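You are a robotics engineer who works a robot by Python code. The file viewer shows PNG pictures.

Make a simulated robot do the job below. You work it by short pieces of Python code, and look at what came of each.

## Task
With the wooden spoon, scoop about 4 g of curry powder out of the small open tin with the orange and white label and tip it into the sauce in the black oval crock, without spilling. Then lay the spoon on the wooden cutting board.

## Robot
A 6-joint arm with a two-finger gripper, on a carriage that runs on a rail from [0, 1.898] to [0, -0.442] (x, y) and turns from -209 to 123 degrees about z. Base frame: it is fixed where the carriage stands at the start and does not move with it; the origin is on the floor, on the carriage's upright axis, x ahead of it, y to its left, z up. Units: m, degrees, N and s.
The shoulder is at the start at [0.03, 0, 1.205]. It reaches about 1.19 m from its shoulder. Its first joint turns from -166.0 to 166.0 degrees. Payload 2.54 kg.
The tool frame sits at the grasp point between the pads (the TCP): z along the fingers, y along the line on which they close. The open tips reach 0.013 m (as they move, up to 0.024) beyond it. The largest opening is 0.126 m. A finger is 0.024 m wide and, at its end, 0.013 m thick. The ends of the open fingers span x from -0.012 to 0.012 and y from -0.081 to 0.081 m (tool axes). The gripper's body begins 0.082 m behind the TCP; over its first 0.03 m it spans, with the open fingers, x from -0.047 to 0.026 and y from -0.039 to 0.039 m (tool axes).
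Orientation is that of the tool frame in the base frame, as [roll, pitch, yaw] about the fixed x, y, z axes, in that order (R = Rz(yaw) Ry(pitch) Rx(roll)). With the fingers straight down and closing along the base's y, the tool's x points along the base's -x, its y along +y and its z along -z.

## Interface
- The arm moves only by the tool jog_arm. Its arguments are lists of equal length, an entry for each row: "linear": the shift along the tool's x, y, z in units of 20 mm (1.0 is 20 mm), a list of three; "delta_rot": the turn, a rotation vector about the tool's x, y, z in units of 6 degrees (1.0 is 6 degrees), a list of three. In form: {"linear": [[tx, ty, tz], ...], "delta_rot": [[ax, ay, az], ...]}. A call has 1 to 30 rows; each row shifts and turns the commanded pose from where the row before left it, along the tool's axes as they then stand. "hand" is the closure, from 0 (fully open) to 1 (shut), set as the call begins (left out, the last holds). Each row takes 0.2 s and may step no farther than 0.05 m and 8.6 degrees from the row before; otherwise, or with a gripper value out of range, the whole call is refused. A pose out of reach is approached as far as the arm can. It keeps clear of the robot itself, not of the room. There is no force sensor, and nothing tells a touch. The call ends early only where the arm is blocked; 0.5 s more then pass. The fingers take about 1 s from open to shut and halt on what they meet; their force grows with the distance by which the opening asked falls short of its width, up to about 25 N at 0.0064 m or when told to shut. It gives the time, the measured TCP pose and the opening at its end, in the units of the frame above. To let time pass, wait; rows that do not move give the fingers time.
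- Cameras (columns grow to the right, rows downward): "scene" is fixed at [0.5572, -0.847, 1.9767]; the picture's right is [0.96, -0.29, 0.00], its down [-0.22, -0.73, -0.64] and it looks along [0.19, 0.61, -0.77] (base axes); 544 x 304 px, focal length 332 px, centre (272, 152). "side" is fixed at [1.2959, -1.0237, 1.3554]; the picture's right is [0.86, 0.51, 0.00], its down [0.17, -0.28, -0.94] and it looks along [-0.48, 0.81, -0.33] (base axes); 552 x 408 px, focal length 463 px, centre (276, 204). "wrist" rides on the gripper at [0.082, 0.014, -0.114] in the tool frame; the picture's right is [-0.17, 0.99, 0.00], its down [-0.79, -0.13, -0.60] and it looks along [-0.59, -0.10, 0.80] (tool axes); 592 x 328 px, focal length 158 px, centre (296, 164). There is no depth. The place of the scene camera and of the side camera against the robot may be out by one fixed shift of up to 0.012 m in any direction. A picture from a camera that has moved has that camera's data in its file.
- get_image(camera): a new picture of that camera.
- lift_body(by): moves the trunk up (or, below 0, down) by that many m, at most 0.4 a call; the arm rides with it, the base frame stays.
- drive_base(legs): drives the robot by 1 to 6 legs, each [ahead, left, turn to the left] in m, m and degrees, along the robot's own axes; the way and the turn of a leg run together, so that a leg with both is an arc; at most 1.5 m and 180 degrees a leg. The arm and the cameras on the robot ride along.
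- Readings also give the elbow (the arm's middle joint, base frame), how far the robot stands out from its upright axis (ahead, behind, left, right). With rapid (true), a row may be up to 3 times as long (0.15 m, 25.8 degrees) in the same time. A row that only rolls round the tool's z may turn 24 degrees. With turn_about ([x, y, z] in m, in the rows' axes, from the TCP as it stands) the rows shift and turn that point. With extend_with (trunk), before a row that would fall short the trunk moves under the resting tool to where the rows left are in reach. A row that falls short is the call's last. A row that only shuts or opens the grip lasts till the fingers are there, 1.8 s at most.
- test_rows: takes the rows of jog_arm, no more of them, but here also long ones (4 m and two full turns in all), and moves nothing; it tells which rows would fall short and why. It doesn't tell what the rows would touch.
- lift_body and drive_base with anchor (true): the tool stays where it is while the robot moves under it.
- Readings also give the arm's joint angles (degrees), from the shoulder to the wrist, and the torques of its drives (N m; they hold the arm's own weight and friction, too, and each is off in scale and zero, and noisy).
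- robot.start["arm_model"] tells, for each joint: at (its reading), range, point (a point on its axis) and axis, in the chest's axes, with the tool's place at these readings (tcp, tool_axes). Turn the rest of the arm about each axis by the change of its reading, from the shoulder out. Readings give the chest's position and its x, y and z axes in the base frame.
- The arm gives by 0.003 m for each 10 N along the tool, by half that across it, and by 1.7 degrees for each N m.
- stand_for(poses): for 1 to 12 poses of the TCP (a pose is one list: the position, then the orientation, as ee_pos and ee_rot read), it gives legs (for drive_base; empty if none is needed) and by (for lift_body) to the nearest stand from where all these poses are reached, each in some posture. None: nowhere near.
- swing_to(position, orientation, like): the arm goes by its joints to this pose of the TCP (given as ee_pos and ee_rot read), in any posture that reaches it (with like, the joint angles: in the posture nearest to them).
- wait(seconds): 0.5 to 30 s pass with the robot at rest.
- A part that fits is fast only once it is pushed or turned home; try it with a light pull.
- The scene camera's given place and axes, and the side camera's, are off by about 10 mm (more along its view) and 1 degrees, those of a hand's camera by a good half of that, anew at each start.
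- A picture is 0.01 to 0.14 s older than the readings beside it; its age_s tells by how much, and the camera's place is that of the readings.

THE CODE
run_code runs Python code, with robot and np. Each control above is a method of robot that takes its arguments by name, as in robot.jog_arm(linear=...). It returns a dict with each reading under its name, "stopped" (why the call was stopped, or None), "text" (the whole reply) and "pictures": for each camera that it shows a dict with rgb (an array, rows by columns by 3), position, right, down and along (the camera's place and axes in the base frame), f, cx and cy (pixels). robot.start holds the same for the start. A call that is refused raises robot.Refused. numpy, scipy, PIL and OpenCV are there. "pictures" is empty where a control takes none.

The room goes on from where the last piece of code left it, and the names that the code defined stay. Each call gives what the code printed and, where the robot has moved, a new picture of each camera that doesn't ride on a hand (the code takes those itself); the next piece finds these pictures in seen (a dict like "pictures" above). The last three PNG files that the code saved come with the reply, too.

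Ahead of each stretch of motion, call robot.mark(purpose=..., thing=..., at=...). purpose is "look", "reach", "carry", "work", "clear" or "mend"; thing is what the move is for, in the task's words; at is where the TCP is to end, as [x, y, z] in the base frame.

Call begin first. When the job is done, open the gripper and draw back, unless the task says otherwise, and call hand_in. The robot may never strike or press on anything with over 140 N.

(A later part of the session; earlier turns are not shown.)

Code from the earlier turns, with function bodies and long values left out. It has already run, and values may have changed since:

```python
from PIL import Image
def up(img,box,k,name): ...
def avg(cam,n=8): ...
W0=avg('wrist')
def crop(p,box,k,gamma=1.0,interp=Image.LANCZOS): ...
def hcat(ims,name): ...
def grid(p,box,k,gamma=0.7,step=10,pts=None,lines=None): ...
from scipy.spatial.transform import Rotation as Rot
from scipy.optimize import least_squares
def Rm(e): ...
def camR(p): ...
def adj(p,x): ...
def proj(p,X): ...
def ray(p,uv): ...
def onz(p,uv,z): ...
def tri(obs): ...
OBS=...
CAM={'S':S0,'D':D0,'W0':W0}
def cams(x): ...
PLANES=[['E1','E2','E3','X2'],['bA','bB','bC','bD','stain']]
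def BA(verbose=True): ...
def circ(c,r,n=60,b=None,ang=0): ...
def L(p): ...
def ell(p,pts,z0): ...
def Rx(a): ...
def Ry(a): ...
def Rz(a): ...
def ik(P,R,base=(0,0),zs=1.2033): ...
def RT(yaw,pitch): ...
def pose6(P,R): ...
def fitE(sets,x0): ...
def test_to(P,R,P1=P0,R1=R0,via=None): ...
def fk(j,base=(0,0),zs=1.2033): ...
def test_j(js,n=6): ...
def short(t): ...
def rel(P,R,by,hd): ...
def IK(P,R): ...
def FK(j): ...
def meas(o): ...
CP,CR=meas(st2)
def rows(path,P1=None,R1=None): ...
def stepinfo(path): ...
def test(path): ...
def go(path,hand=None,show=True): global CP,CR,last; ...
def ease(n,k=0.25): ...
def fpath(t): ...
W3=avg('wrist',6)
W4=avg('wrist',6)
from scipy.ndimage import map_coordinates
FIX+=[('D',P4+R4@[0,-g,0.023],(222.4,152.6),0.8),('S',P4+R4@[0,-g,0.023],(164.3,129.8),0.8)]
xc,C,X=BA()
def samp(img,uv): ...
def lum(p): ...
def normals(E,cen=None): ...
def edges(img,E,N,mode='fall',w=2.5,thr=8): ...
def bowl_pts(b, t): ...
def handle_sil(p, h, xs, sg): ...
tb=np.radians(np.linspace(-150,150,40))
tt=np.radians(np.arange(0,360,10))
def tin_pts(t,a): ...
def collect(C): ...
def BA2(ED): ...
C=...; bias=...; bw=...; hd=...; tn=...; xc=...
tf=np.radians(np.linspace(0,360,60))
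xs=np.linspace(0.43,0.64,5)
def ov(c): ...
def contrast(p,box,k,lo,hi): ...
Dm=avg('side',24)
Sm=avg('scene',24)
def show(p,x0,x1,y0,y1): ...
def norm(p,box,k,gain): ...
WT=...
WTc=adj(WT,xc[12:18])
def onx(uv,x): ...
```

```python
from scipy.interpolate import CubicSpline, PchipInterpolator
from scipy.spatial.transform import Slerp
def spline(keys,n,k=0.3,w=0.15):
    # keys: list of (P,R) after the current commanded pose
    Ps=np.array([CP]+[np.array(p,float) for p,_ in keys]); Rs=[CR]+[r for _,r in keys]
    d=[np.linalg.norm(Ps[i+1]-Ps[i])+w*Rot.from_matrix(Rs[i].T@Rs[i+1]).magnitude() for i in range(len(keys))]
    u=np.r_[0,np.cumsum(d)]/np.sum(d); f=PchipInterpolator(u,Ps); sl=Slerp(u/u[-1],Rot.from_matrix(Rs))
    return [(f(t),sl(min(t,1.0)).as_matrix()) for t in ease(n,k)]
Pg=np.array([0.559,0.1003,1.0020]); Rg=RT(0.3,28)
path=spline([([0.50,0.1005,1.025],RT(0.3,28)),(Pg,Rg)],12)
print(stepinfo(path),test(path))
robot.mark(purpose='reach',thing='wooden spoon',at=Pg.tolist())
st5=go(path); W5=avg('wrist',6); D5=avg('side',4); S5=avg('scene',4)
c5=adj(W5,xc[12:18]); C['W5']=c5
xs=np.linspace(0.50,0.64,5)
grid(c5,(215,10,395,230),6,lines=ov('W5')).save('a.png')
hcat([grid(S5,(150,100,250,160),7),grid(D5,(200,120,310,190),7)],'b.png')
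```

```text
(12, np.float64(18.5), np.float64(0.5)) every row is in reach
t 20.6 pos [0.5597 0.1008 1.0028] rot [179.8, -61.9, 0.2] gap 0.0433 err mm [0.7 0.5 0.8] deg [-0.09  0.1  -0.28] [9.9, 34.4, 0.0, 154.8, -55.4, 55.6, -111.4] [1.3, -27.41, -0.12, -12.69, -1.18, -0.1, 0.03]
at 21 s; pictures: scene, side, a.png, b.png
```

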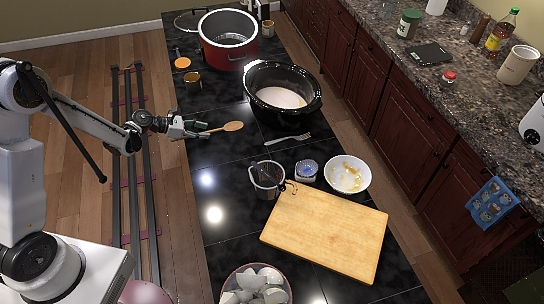

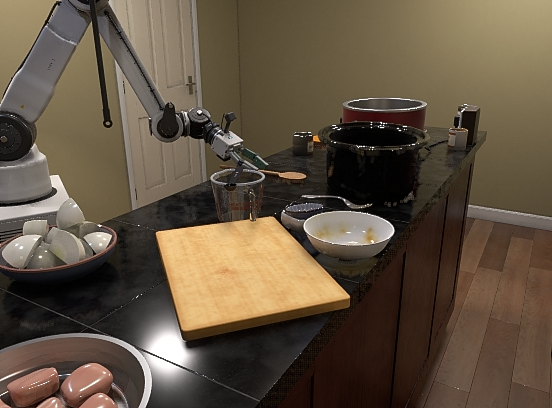

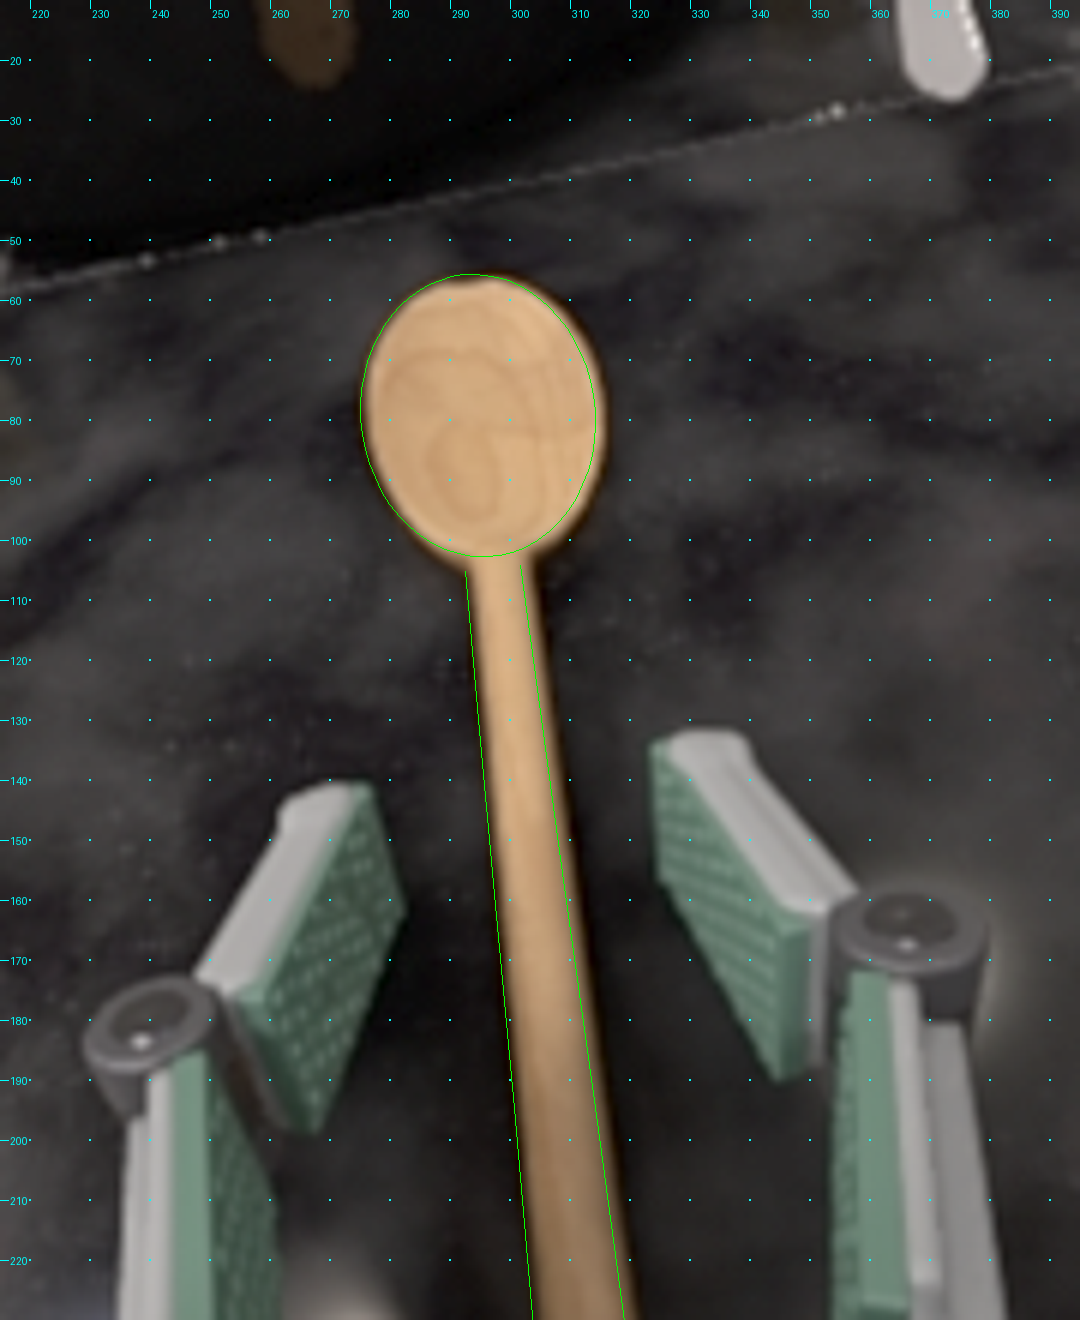

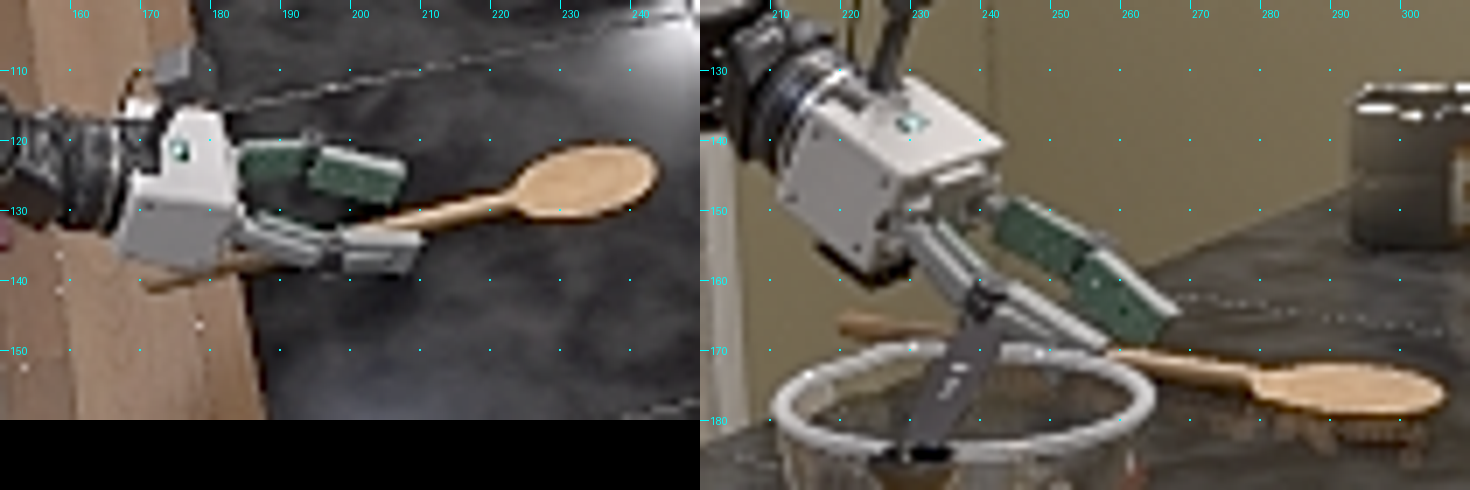

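```python
P5,R5=meas(st5)
def pad(P,R,sg,gap):
    yb=gap/2+0.047*np.sin(np.radians(9.6))
    return np.array([P+R@[x,sg*y,z] for x,y,z in ((.012,gap/2,.022),(-.012,gap/2,.022),(-.012,yb,-.026),(.012,yb,-.026),(.012,gap/2,.022))])
xs=np.linspace(0.43,0.64,5)
def ov2(c): return [proj(C[c],pad(CP,CR,-1,0.0433))]+ov(c)
def withimg(c,p): q=dict(C[c]); q['rgb']=p['rgb']; q['f32']=p['f32']; return q
hcat([grid(withimg('S',S5),(188,115,228,145),18,lines=ov2('S')),grid(withimg('D',D5),(245,150,285,180),18,lines=ov2('D'))],'a.png')
print(pad(CP,CR,-1,0.0433).round(4))
```

```text
[[0.5839 0.1221 1.0023]
 [0.5727 0.122  0.9811]
 [0.5303 0.1296 1.0036]
 [0.5415 0.1297 1.0248]
 [0.5839 0.1221 1.0023]]
at 21 s; pictures: a.png
```

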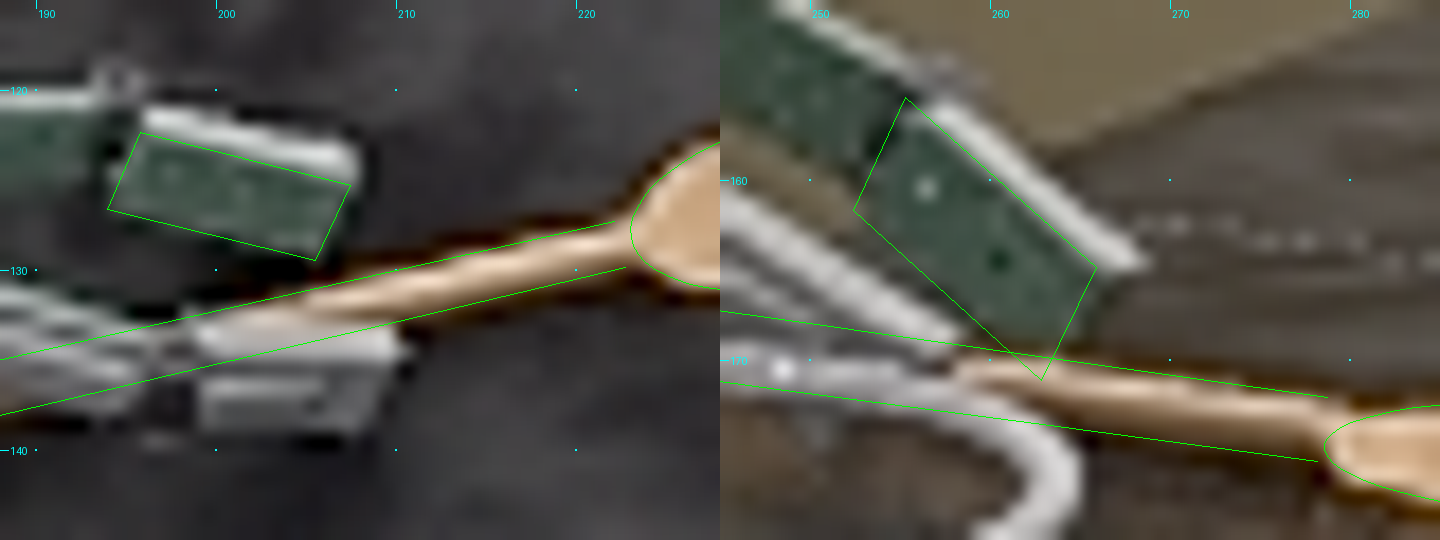

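```python
Pg2=Pg+[0,-0.0008,-0.0013]
st6=go([(Pg2,Rg)]*5,hand=1.0); W6=avg('wrist',6)
C['W6']=adj(W6,xc[12:18]); xs=np.linspace(0.50,0.64,5)
grid(C['W6'],(215,30,395,250),6,lines=ov('W6')).save('a.png')
```

```text
t 21.7 pos [0.559  0.1007 1.0005] rot [180.0, -62.0, 0.1] gap 0.0099 err mm [ 0.   1.2 -0.2] deg [-0.   0.  -0.2] [10.0, 34.5, 0.0, 155.1, -55.4, 55.6, -111.4] [1.57, -27.84, -0.23, -12.17, -1.0, 0.15, 0.0]
at 22 s; pictures: scene, side, a.png
```

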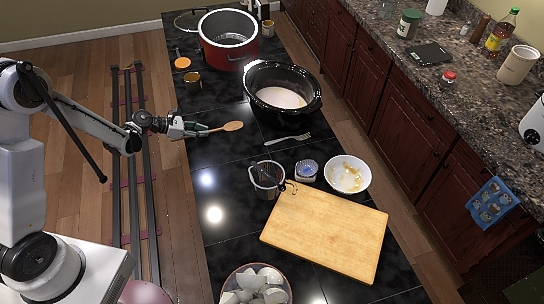

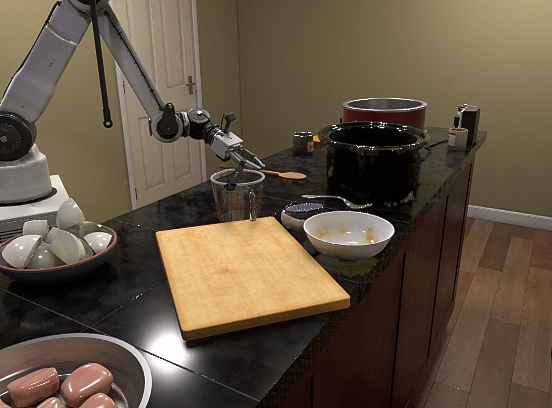

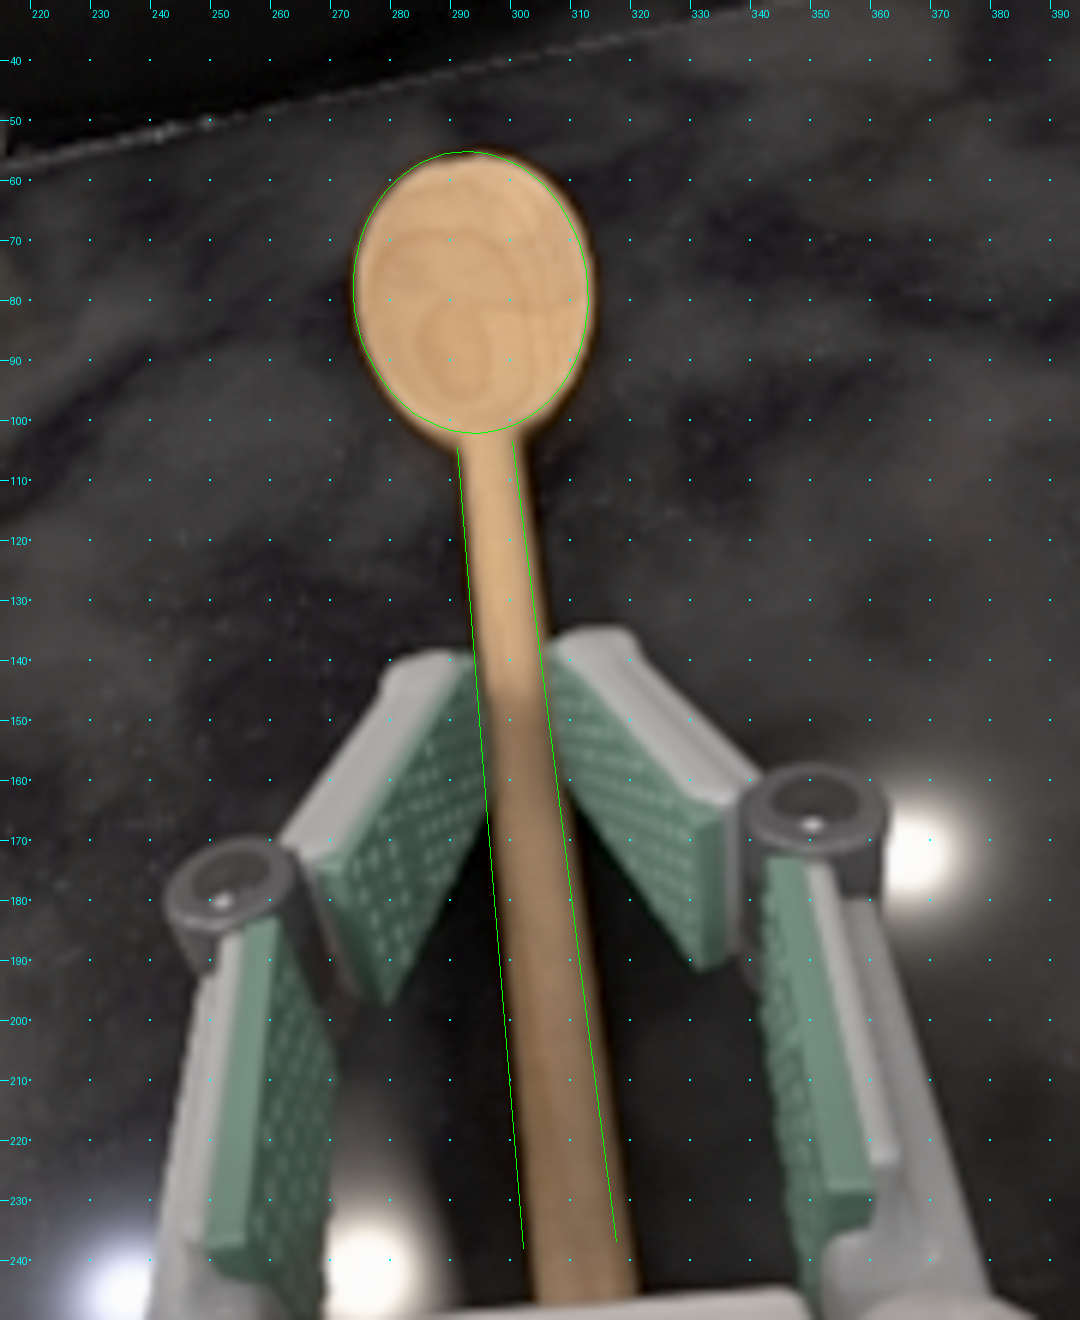

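```python
def level(p,tn,r=0.034,zs=np.arange(0.99,1.03,0.0005),span=50):
    # far-side boundary between powder and wall
    v=tn[:2]-p['position'][:2]; a0=np.arctan2(v[1],v[0]); a=a0+np.radians(np.linspace(-span,span,21))
    img=p['f32'][...,2]*1.0+p['f32'][...,0]*0.5
    pr=np.array([samp(img,proj(p,tin_pts([tn[0],tn[1],z,r],a))) for z in zs])
    gr=-np.gradient(pr,zs,axis=0); return zs[gr.argmax(0)]
for c in('W0','W1','W2'):
    l=level(C[c],tn); print(c,l.mean().round(4),((l-0.9777)*1000).round(1))
# spoon body points in the spoon frame (origin at rim centre, x to tip, z up)
A_,B_=0.0435,0.0252
def spoon_pts():
    P=[]
    for f in (1,0.93,0.8,0.6,0.35,0):
        t=np.linspace(0,2*np.pi,48,endpoint=False)
        dz=-0.003-0.008*np.sqrt(max(0,1-f*f))
        P.append(np.c_[A_*f*np.cos(t),B_*f*np.sin(t),np.full(48,dz)])
        if f==1: P.append(np.c_[A_*np.cos(t),B_*np.sin(t),np.full(48,0.001)])
    for x in np.arange(-0.04,-0.12,-0.003):
        t=np.linspace(0,2*np.pi,12,endpoint=False); P.append(np.c_[np.full(12,x),0.006*np.cos(t),0.006*np.sin(t)-0.0005])
    return np.vstack(P)
SP=spoon_pts(); RIN,ROUT,ZR,ZB=0.0337,0.036,1.049,0.980
def clear(tipx,tipz,th):
    P=(SP-[A_,0,0])@Ry(th).T+[tipx,0,tipz]; r=np.hypot(P[:,0],P[:,1])
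    dr=np.maximum(RIN-r,r-ROUT); dz=P[:,2]-ZR
    d=np.where((dr>0)&(dz>0),np.hypot(dr,dz),np.maximum(dr,dz))
    return min(d.min(),(P[:,2]-ZB).min())
for z in np.arange(0.985,1.055,0.005):
    out=[]
    for c in (0.001,0.002,0.003):
        for th in np.arange(0,80,0.5):
            xs_=np.arange(0.015,0.045,0.0005); cl=[clear(x,z,th) for x in xs_]
            if max(cl)>=c: out.append((th,round(xs_[np.argmax(cl)],4))); break
    print(round(z,3),[(float(a),float(b)) for a,b in out])
```

```text
W0 1.0032 [25.8 24.8 26.8 25.3 23.8 23.3 24.3 24.8 25.3 25.3 25.8 26.3 25.8 24.8 24.8 25.3 25.3 26.3 26.3 26.8 27.8]
W1 1.0009 [12.3 26.3 24.8 23.8 22.8 22.3 21.8 25.8 24.3 23.8 24.3 25.8 26.3 24.3 23.8 24.8 24.8 23.8 23.8 24.3 12.3]
W2 1.0013 [12.3 26.3 25.3 24.3 23.3 22.3 22.3 25.8 25.8 24.3 24.3 25.8 26.3 24.8 24.8 24.3 24.8 24.3 24.3 24.8 15.3]
0.985 [(49.0, 0.0315), (50.5, 0.0305), (51.5, 0.0295)]
0.99 [(47.0, 0.0315), (48.5, 0.0305), (49.5, 0.0295)]
0.995 [(44.0, 0.032), (46.0, 0.0305), (47.5, 0.0295)]
1.0 [(42.5, 0.0315), (44.0, 0.031), (46.0, 0.0295)]
1.005 [(40.5, 0.032), (42.0, 0.031), (44.0, 0.0295)]
1.01 [(38.0, 0.032), (39.5, 0.031), (41.5, 0.03)]
1.015 [(35.5, 0.032), (37.0, 0.031), (39.0, 0.03)]
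1.02 [(32.5, 0.032), (34.0, 0.031), (35.5, 0.03)]
1.025 [(29.0, 0.032), (30.5, 0.031), (32.5, 0.0295)]
1.03 [(25.0, 0.032), (27.0, 0.031), (28.5, 0.0295)]
1.035 [(21.5, 0.032), (23.0, 0.031), (24.5, 0.0295)]
1.04 [(17.5, 0.032), (18.5, 0.031), (20.0, 0.03)]
1.045 [(13.0, 0.032), (14.5, 0.031), (15.5, 0.03)]
1.05 [(8.5, 0.0325), (9.5, 0.032), (10.5, 0.031)]
at 22 s; pictures: none, as the robot has not moved
```

```python
# spoon frame in the tool frame: origin at the bowl's rim centre
Rs_w=Rz(0.3)@Ry(-1.2); Bs_w=np.array([0.6859,0.0998,0.9889])
Rts=CR.T@Rs_w; Bt=CR.T@(Bs_w-CP); print(Bt,Rot.from_matrix(Rts).as_euler('xyz',degrees=True))
def tool_from_tip(tip,th,yaw=0,roll=0):
    Rs=Rz(yaw)@Ry(th)@Rx(roll); R=Rs@Rts.T
    return np.array(tip,float)-Rs@[A_,0,0]-R@Bt,R
def tip_from_tool(P,R):
    Rs=R@Rts; return P+R@Bt+Rs@[A_,0,0],Rot.from_matrix(Rs).as_euler('ZYX',degrees=True)
tip0,e0=tip_from_tool(CP,CR); print(tip0,e0)
keys=[tool_from_tip(tip0+[-0.003,0.003,0.035],-1),tool_from_tip([0.68,0.20,1.085],8),tool_from_tip([0.61,0.33,1.095],30),tool_from_tip([0.580,0.3916,1.072],55)]
path=spline(keys,26,0.2); print(stepinfo(path),test(path))
for p in path[::2]: t_,e_=tip_from_tool(*p); print(t_.round(3),e_.round(1),IK(*p))
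```

```text
[0.04915708 0.00036445 0.11758566] [180.  -60.8   0. ]
[0.72938986 0.10002771 0.989811  ] [ 0.3 -1.2  0. ]
(26, np.float64(23.2), np.float64(4.5)) every row is in reach
[0.729 0.1   0.996] [ 0.3 -1.2  0. ] [   9.8   31.   118.1  -55.3   55.6 -111.4]
[0.727 0.102 1.021] [ 0. -1.  0.] [   9.4   28.   117.7  -55.3   56.1 -111.1]
[0.718 0.117 1.045] [-0.   1.2  0. ] [   8.1   24.4  115.7  -53.3   58.  -111.5]
[0.703 0.149 1.064] [-0.  4.  0.] [   5.4   22.5  111.5  -51.3   61.1 -111.1]
[0.687 0.185 1.079] [-0.   6.7  0. ] [   2.7   22.2  106.5  -49.3   64.2 -110.5]
[0.671 0.217 1.088] [-0.  10.8  0. ] [   0.9   22.4  100.9  -45.7   66.9 -110.9]
[0.653 0.248 1.092] [-0.  15.9  0. ] [  -0.5   23.2   94.6  -41.    69.8 -111.7]
[0.635 0.28  1.094] [-0. 21.  0.] [  -1.6   24.9   87.8  -36.3   72.4 -112.4]
[0.619 0.309 1.095] [-0.  26.1  0. ] [  -2.1   27.4   80.5  -31.6   74.7 -113.3]
[0.607 0.336 1.093] [ 0. 32.  0.] [  -1.8   30.5   72.2  -25.9   76.9 -115. ]
[0.594 0.359 1.084] [ 0. 41.  0.] [  -0.1   35.3   61.4  -17.4   80.3 -118.2]
[0.585 0.379 1.076] [ 0.  49.1  0. ] [   1.8   41.    49.8  -10.    83.9 -121.1]
[0.581 0.389 1.073] [ 0.  53.9  0. ] [   3.    45.2   41.8   -5.8   86.3 -122.6]
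at 22 s; pictures: scene, side
```

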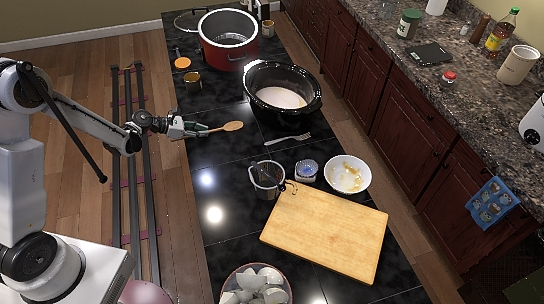

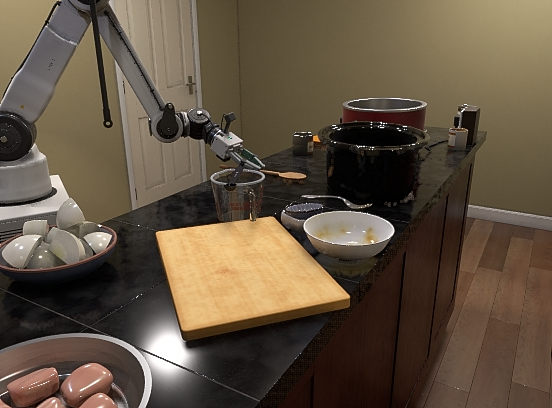

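```python
def toolcam(w):
    q=dict(WTc); q['rgb']=w['rgb']; q['f32']=w['f32']; return q
def bowl_tool(Bt,Rts,t,a=0.0431,b=0.0247): return np.c_[a*np.cos(t),b*np.sin(t),0*t]@Rts.T+Bt
def bowl_shift(w):
    q=toolcam(w); E=proj(q,bowl_tool(Bt,Rts,tb)); N=normals(E,E.mean(0)); Q,ok=edges(lum(w),E,N,w=4)
    d=np.sum((Q-E)*N,1)[ok]; A=np.c_[N[ok],np.ones(ok.sum())]
    return np.linalg.lstsq(A,d,rcond=None)[0].round(2),int(ok.sum())
print('at grasp',bowl_shift(W6))
robot.mark(purpose='carry',thing='wooden spoon to the tin',at=keys[-1][0].tolist())
st7=go(path[:12]); W7=avg('wrist',6); D7=avg('side',4); S7=avg('scene',4); print(bowl_shift(W7)); cmd7=(CP.copy(),CR.copy())
grid(toolcam(W7),(120,20,420,250),5,lines=[proj(WTc,bowl_tool(Bt,Rts,tf))]).save('a.png')
```

```text
at grasp (array([-1.01,  0.94,  0.11]), 40)
t 24.7 pos [0.4987 0.2325 1.144 ] rot [179.7, -47.7, 0.1] gap 0.0099 err mm [-1.6 -0.1  0.9] deg [-0.2  -0.21 -0.12] [0.3, 23.3, 0.0, 123.3, -43.7, 68.5, -111.3] [1.56, -29.49, -0.26, -20.63, -1.23, -0.01, 0.05]
(array([-1.05,  1.03,  0.12]), 40)
at 25 s; pictures: scene, side, a.png
```

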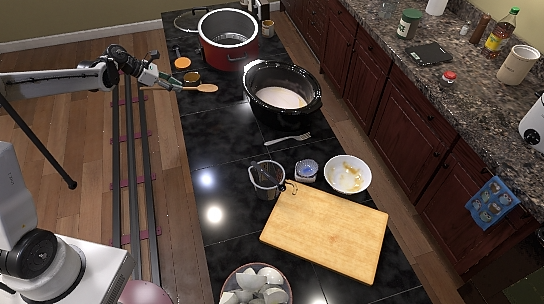

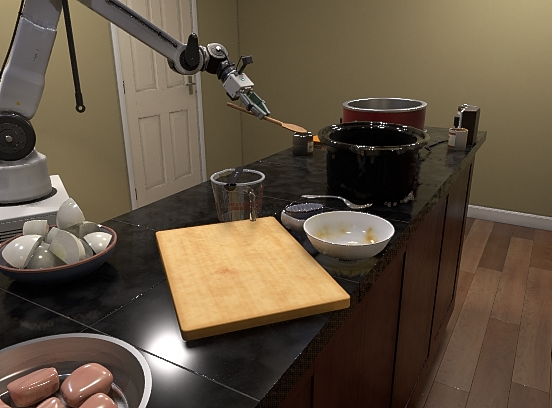

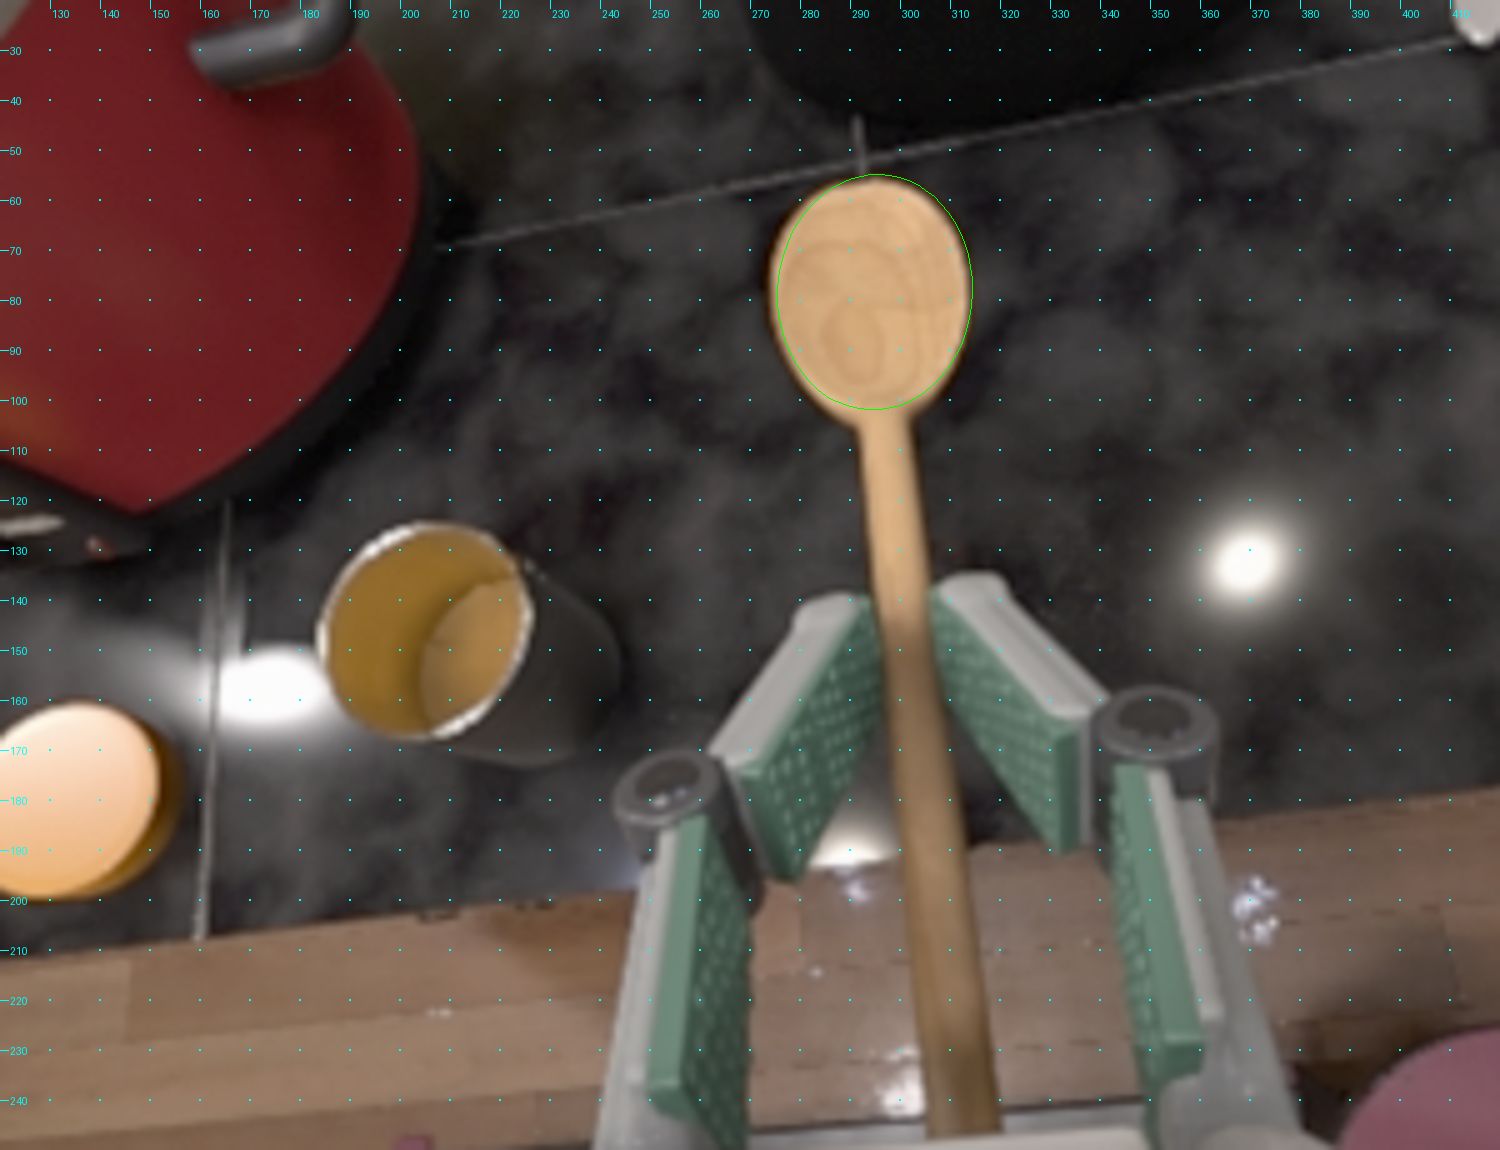

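```python
st8=go(path[12:]); W8=avg('wrist',8); D8=avg('side',6); S8=avg('scene',6); print(bowl_shift(W8)); cmd8=(CP.copy(),CR.copy())
def worldcam(w,P,R):
    q=dict(w); q['position']=P+R@WTc['position']
    for k in('right','down','along'): q[k]=R@WTc[k]
    return q
c8=worldcam(W8,CP,CR); c7=worldcam(W7,*cmd7)
def tl(c): return [proj(c,tin_pts(tn,tf)),proj(c,tin_pts([tn[0],tn[1],1.0025,0.034],tf))]
hcat([grid(c8,(250,30,340,140),9,lines=tl(c8)),grid(c7,(175,110,255,185),9,lines=tl(c7))],'a.png')
Bw=lambda P,R: bowl_tool(Bt,Rts,tf)@R.T+P
hcat([grid(withimg('S',S8),(160,35,215,100),12,lines=[proj(C['S'],Bw(CP,CR))]+tl(C['S'])[:1]),grid(withimg('D',D8),(265,85,330,160),11,lines=[proj(C['D'],Bw(CP,CR))]+tl(C['D'])[:1])],'b.png')
```

```text
t 28.0 pos [0.4935 0.3924 1.2196] rot [180.0, -6.0, -0.2] gap 0.0099 err mm [-0.8  0.4 -0. ] deg [-0.  -0.2 -0.2] [3.4, 45.9, 0.0, 86.4, -4.9, 86.8, -122.8] [1.59, -42.77, -0.45, -24.09, -0.14, 0.31, 0.05]
(array([-0.78,  1.42,  0.06]), 40)
at 28 s; pictures: scene, side, a.png, b.png
```

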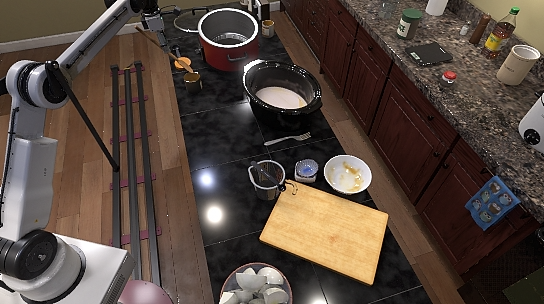

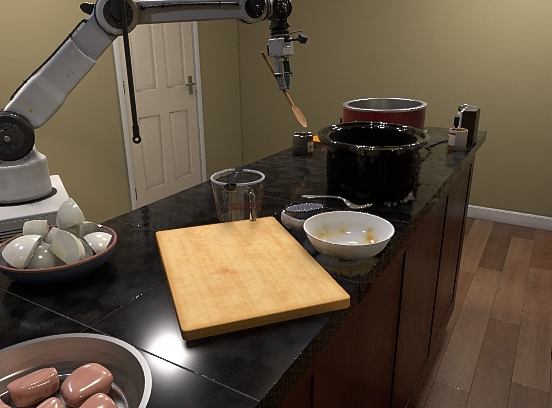

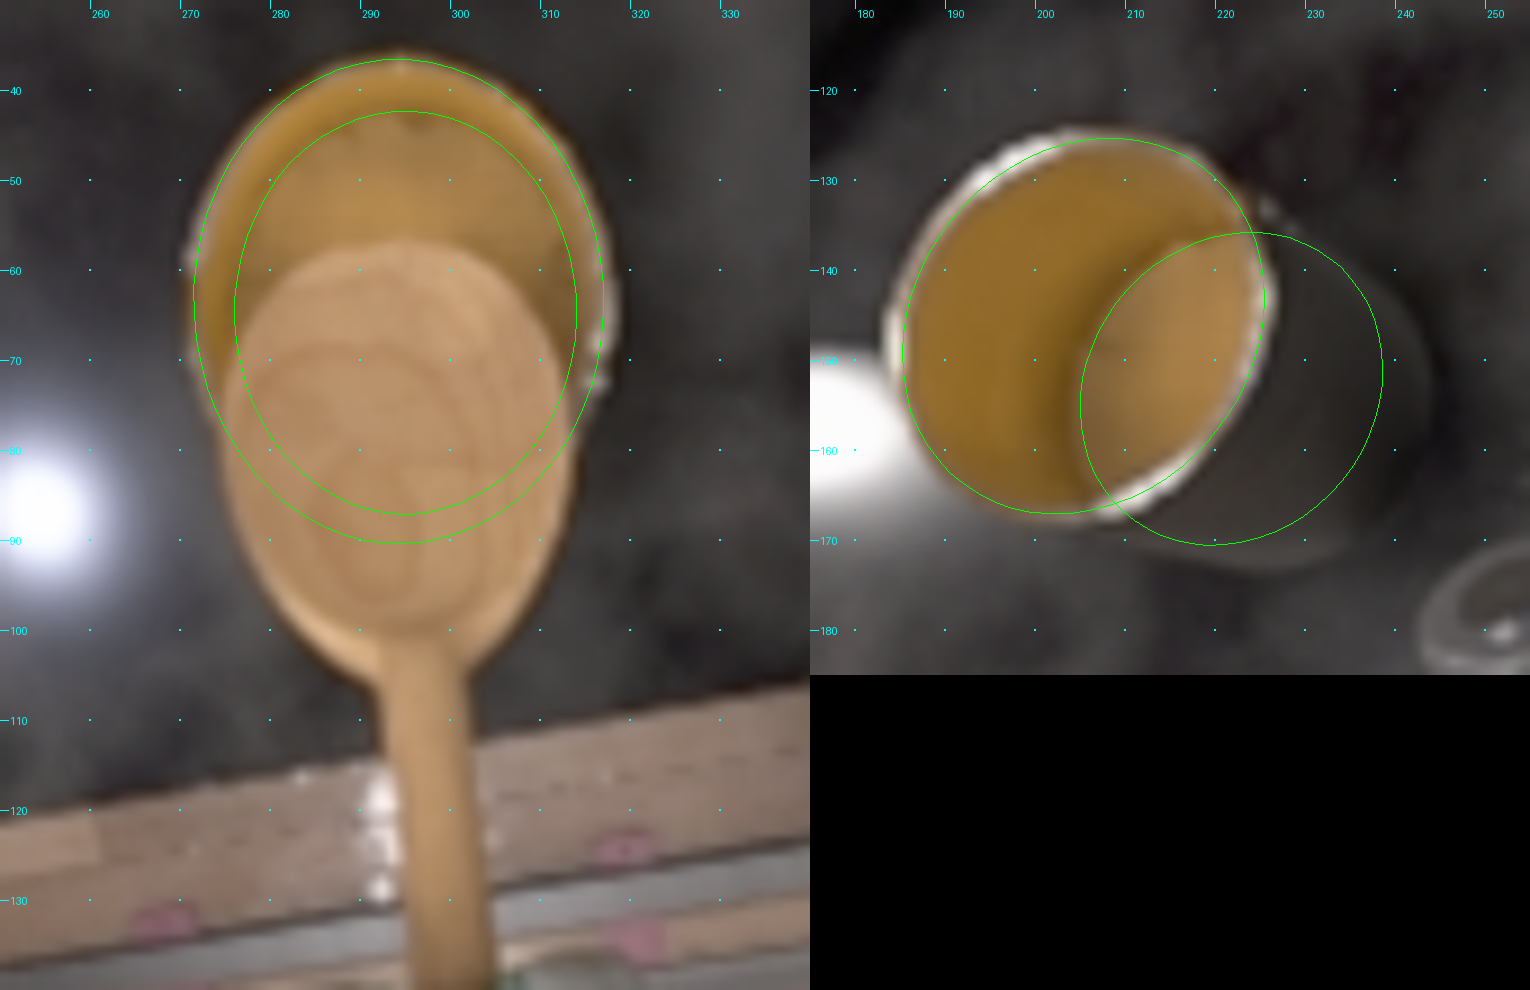

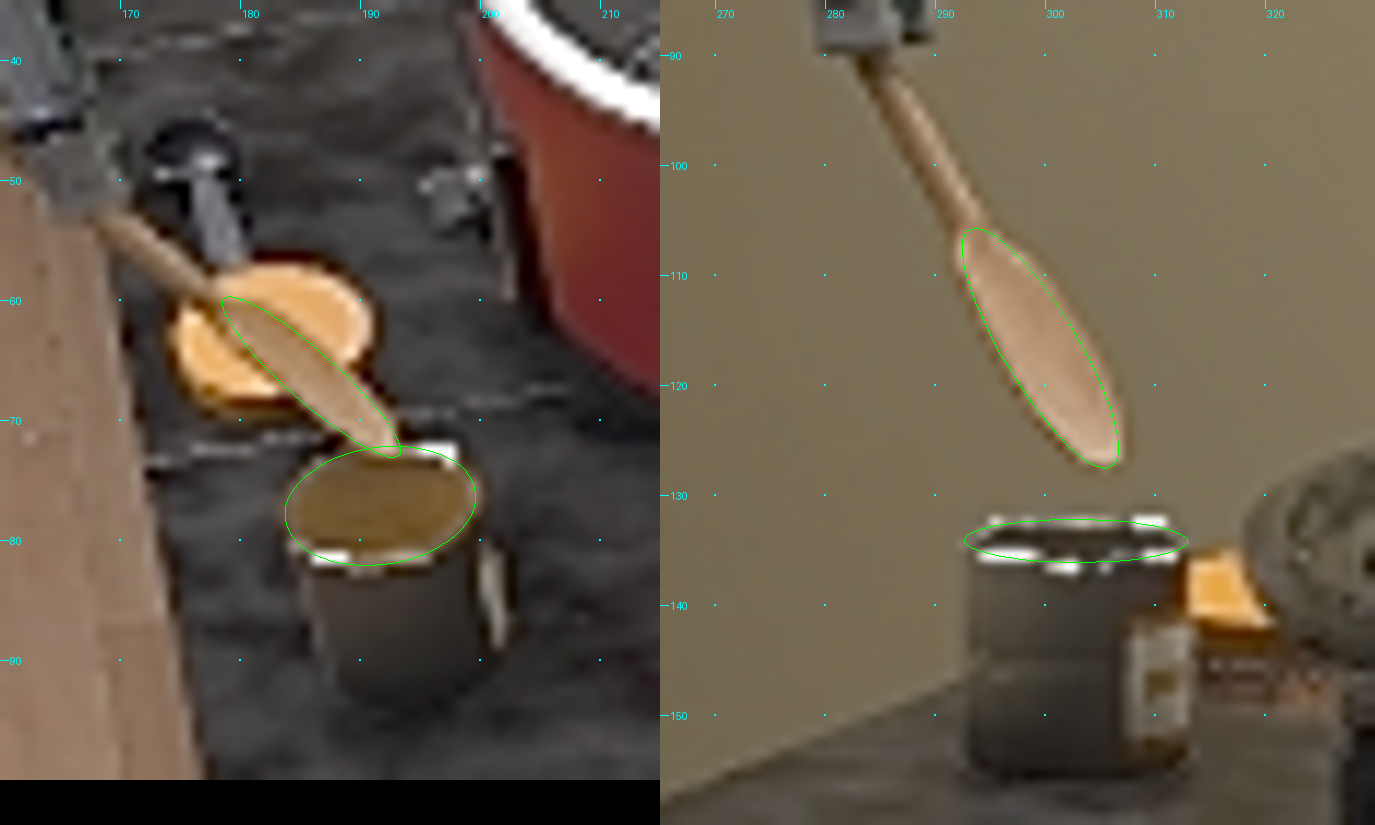

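```python
# match the in-hand model to the wrist picture
uv=proj(WTc,Bt); dist=np.linalg.norm(Bt-WTc['position']); Bt_new=WTc['position']+dist*ray(WTc,uv+[-0.95,1.15]); print((Bt_new-Bt)*1000); Bt=Bt_new
print(bowl_shift(W7),bowl_shift(W8))
def fit_tin(c,t0,amask=None,r=None):
    t=np.array(t0,float)
    for it in range(3):
        E=proj(c,tin_pts(t,tt)); N=normals(E,E.mean(0)); Q,ok=edges(c['f32'][...,2],E,N,'ridge',1.5,4)
        if amask is not None: ok&=amask
        f=lambda x: np.sum((proj(c,tin_pts([x[0],x[1],t[2],r or x[2]],tt[ok]))-Q[ok])*N[ok],1)
        o=least_squares(f,[t[0],t[1],t[3]],loss='soft_l1',f_scale=0.3,x_scale=0.001); t[0],t[1]=o.x[:2]; t[3]=r or o.x[2]
    return t.round(4),int(ok.sum()),np.std(o.fun).round(2)
front=np.cos(tt)>-0.3
print(fit_tin(c7,tn),fit_tin(c8,tn,front))
RIN=0.0340
TC=np.array([0.5682,0.3916])
def K(x,z,th): return tool_from_tip([TC[0]+x,TC[1],z],th)
def tipspline(keys,n,k=0.25):
    t0,e0=tip_from_tool(CP,CR); A=np.array([[t0[0]-TC[0],t0[1]-TC[1],t0[2],e0[1]]]+[[q[0],0,q[1],q[2]] for q in keys])
    d=np.linalg.norm(np.diff(A,axis=0)*[1,1,1,0.0015],axis=1); u=np.r_[0,np.cumsum(d)]/d.sum(); f=PchipInterpolator(u,A)
    Q=f(ease(n,k)); return [tool_from_tip([TC[0]+q[0],TC[1]+q[1],q[2]],q[3]) for q in Q],Q
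dip=[(0.008,1.04,62),(0.008,1.005,66),(0.012,0.9875,64),(0.022,0.9865,57),(0.0302,0.9875,50.5)]
path,Q=tipspline(dip,22)
for q in Q: print(q.round(4),round(clear(q[0],q[2],q[3])*1000,1))
print(stepinfo(path),test(path))
up=[(0.0308,0.995,46.5),(0.031,1.005,42.5),(0.031,1.015,37.5),(0.031,1.025,31.5),(0.031,1.035,24),(0.031,1.045,15.5),(0.031,1.056,6),(0.031,1.072,0)]
for q in up: print(q,round(clear(*q)*1000,1))
```

```text
[-1.04368979 -1.39888113 -0.1871348 ]
(array([-0.09, -0.13,  0.21]), 40) (array([-0.01,  0.29,  0.02]), 39)
(array([0.5679, 0.393 , 1.0484, 0.0355]), 30, np.float64(0.29)) (array([0.5669, 0.3917, 1.0484, 0.0352]), 21, np.float64(0.18))
[ 0.0106  0.0013  1.0707 55.385 ] 31.7
[ 0.0102  0.0011  1.0682 56.0491] 30.2
[ 0.0098  0.0009  1.0646 56.9713] 28.0
[ 0.0092  0.0006  1.0599 58.1155] 25.1
[ 0.0087  0.0003  1.054  59.4255] 21.7
[ 0.0082  0.0001  1.048  60.6463] 18.3
[ 0.008   0.      1.0418 61.7131] 15.2
[ 0.008   0.      1.0357 62.6716] 12.6
[ 0.008   0.      1.0294 63.6532] 10.3
[ 0.008   0.      1.0231 64.5739] 8.4
[ 0.008   0.      1.0168 65.3362] 7.0
[ 0.008   0.      1.0105 65.8428] 5.9
[ 0.008   0.      1.0042 65.995 ] 4.7
[ 0.0088  0.      0.9967 65.6282] 3.9
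[ 0.0105  0.      0.9898 64.8009] 3.7
[ 0.0127  0.      0.9873 63.5806] 4.3
[ 0.017   0.      0.9867 60.6201] 5.1
[ 0.0218  0.      0.9865 57.1527] 4.9
[ 0.0251  0.      0.9866 54.6473] 4.9
[ 0.0275  0.      0.987  52.6863] 4.9
[ 0.0292  0.      0.9873 51.2976] 4.0
[ 0.0302  0.      0.9875 50.5   ] 3.0
(22, np.float64(7.9), np.float64(3.5)) every row is in reach
(0.0308, 0.995, 46.5) 2.5
(0.031, 1.005, 42.5) 2.3
(0.031, 1.015, 37.5) 2.4
(0.031, 1.025, 31.5) 2.5
(0.031, 1.035, 24) 2.6
(0.031, 1.045, 15.5) 2.7
(0.031, 1.056, 6) 4.2
(0.031, 1.072, 0) 13.6
at 28 s; pictures: scene, side
```

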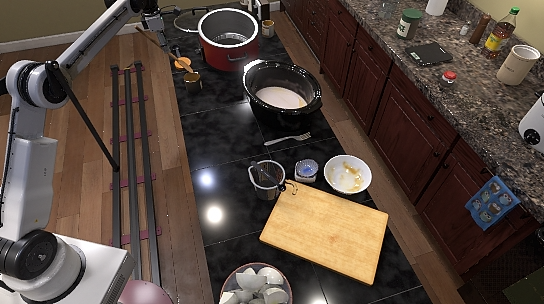

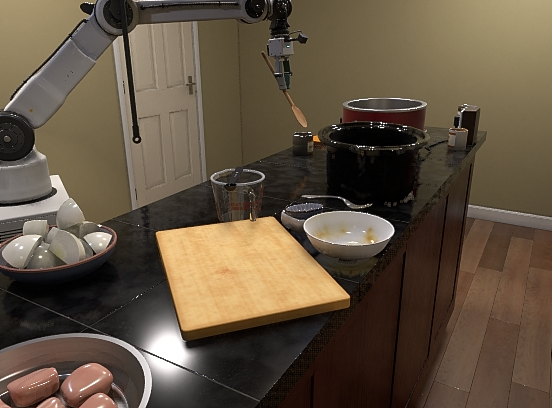

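```python
TC=np.array([0.5672,0.3920]); tn2=np.array([TC[0],TC[1],1.0484,0.0353])
path,Q=tipspline(dip,20)
robot.mark(purpose='work',thing='scoop curry powder from the tin with the wooden spoon',at=path[-1][0].tolist())
st9=go(path); W9=avg('wrist',8); D9=avg('side',4); cmd9=(CP.copy(),CR.copy())
c9=worldcam(W9,CP,CR); print(bowl_shift(W9),fit_tin(c9,tn2,np.cos(tt)>-0.5))
def tl(c): return [proj(c,tin_pts(tn2,tf)),proj(WTc,bowl_tool(Bt,Rts,tf))]
hcat([grid(c9,(255,25,335,125),9,1,lines=tl(c9)),grid(c9,(255,25,335,125),9,1)],'a.png')
```

```text
t 32.4 pos [0.5009 0.3925 1.1279] rot [179.9, -10.4, -0.2] gap 0.0099 err mm [-0.5  1.5 -0.1] deg [-0.1  -0.1  -0.22] [2.8, 45.8, 0.0, 99.7, -8.9, 84.5, -121.8] [1.3, -42.33, -0.73, -23.1, -0.39, 0.08, 0.11]
(array([-0.33, -0.38,  0.02]), 28) (array([0.5665, 0.3912, 1.0484, 0.0355]), 23, np.float64(0.17))
at 37 s; pictures: scene, side, a.png
```

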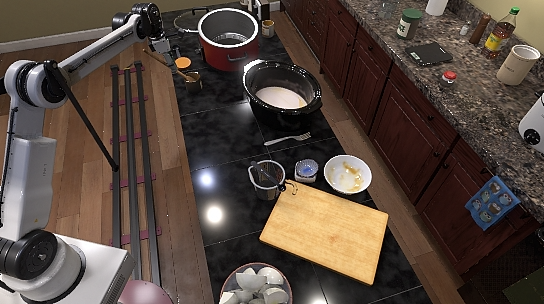

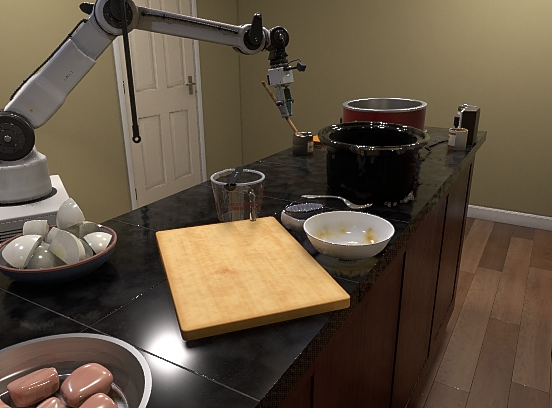

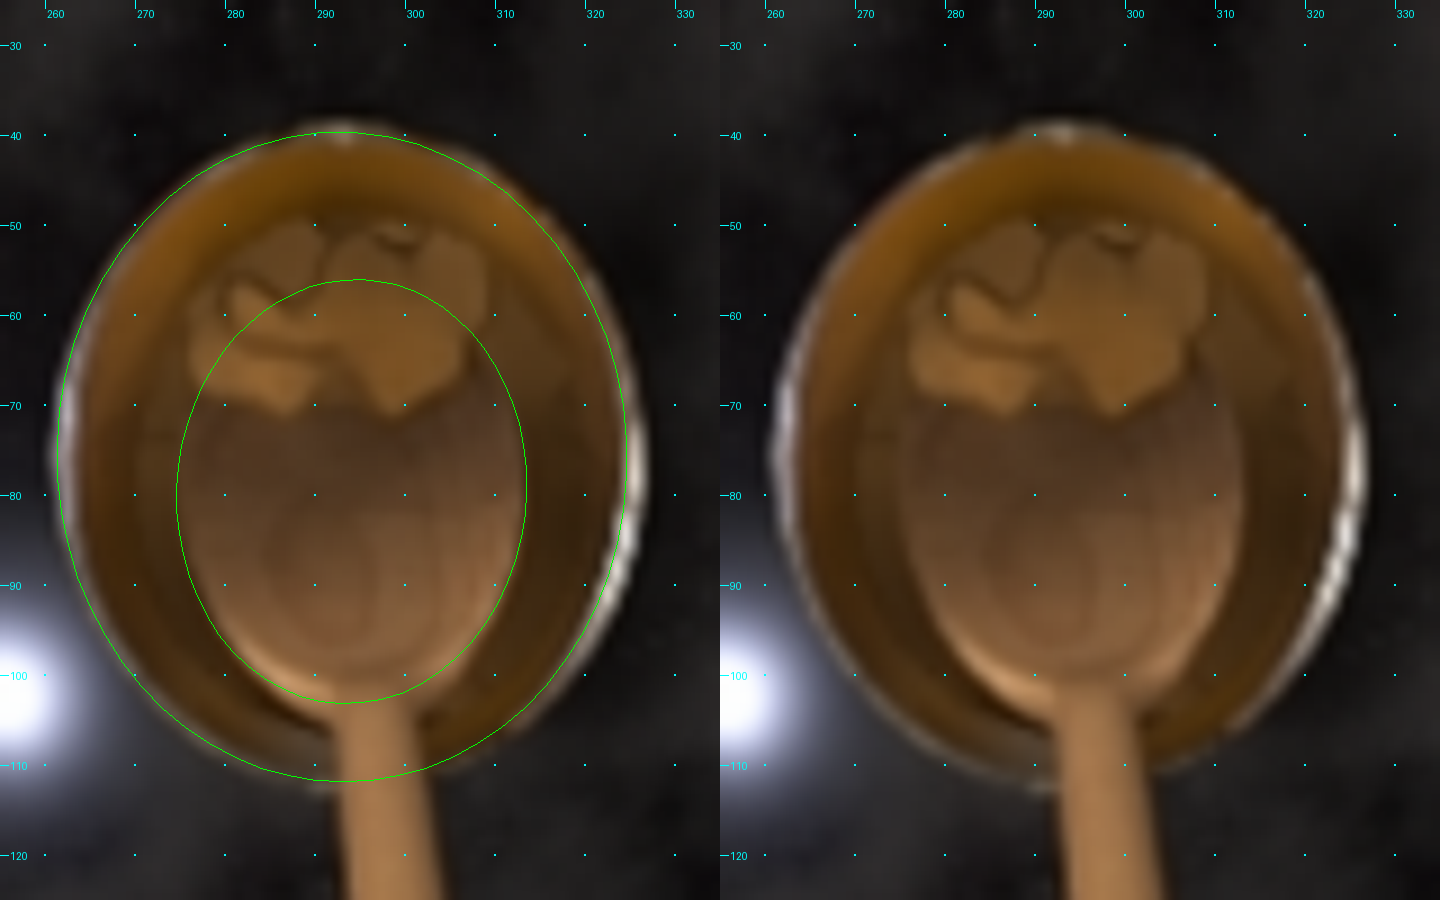

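```python
TC=np.array([0.5668,0.3916]); tn2[:2]=TC
path,Q=tipspline(up,24,0.2); print(stepinfo(path),min(clear(q[0],q[2],q[3]) for q in Q),test(path))
robot.mark(purpose='work',thing='scoop curry powder from the tin with the wooden spoon',at=path[-1][0].tolist())
st10=go(path); W10=avg('wrist',8); D10=avg('side',4); S10=avg('scene',4); cmd10=(CP.copy(),CR.copy())
c10=worldcam(W10,CP,CR); print(bowl_shift(W10))
hcat([grid(c10,(255,40,335,140),9,0.8,lines=tl(c10)),grid(c10,(255,40,335,140),9,0.8)],'a.png')
hcat([grid(S10,(165,55,215,100),14),grid(D10,(275,110,325,160),14)],'b.png')
```

```text
(24, np.float64(6.3), np.float64(3.1)) 0.0023331348137028557 every row is in reach
t 46.4 pos [0.4279 0.3916 1.0869] rot [179.5, -60.7, 0.3] gap 0.0099 err mm [-0.4  1.  -0.4] deg [-0.24  0.1  -0.14] [-13.1, 41.9, 0.0, 127.0, -59.8, 75.7, -98.4] [0.42, -36.91, -0.8, -19.7, -1.73, 0.18, 0.03]
(array([-0.  , -0.8 ,  0.33]), 32)
at 47 s; pictures: scene, side, a.png, b.png
```

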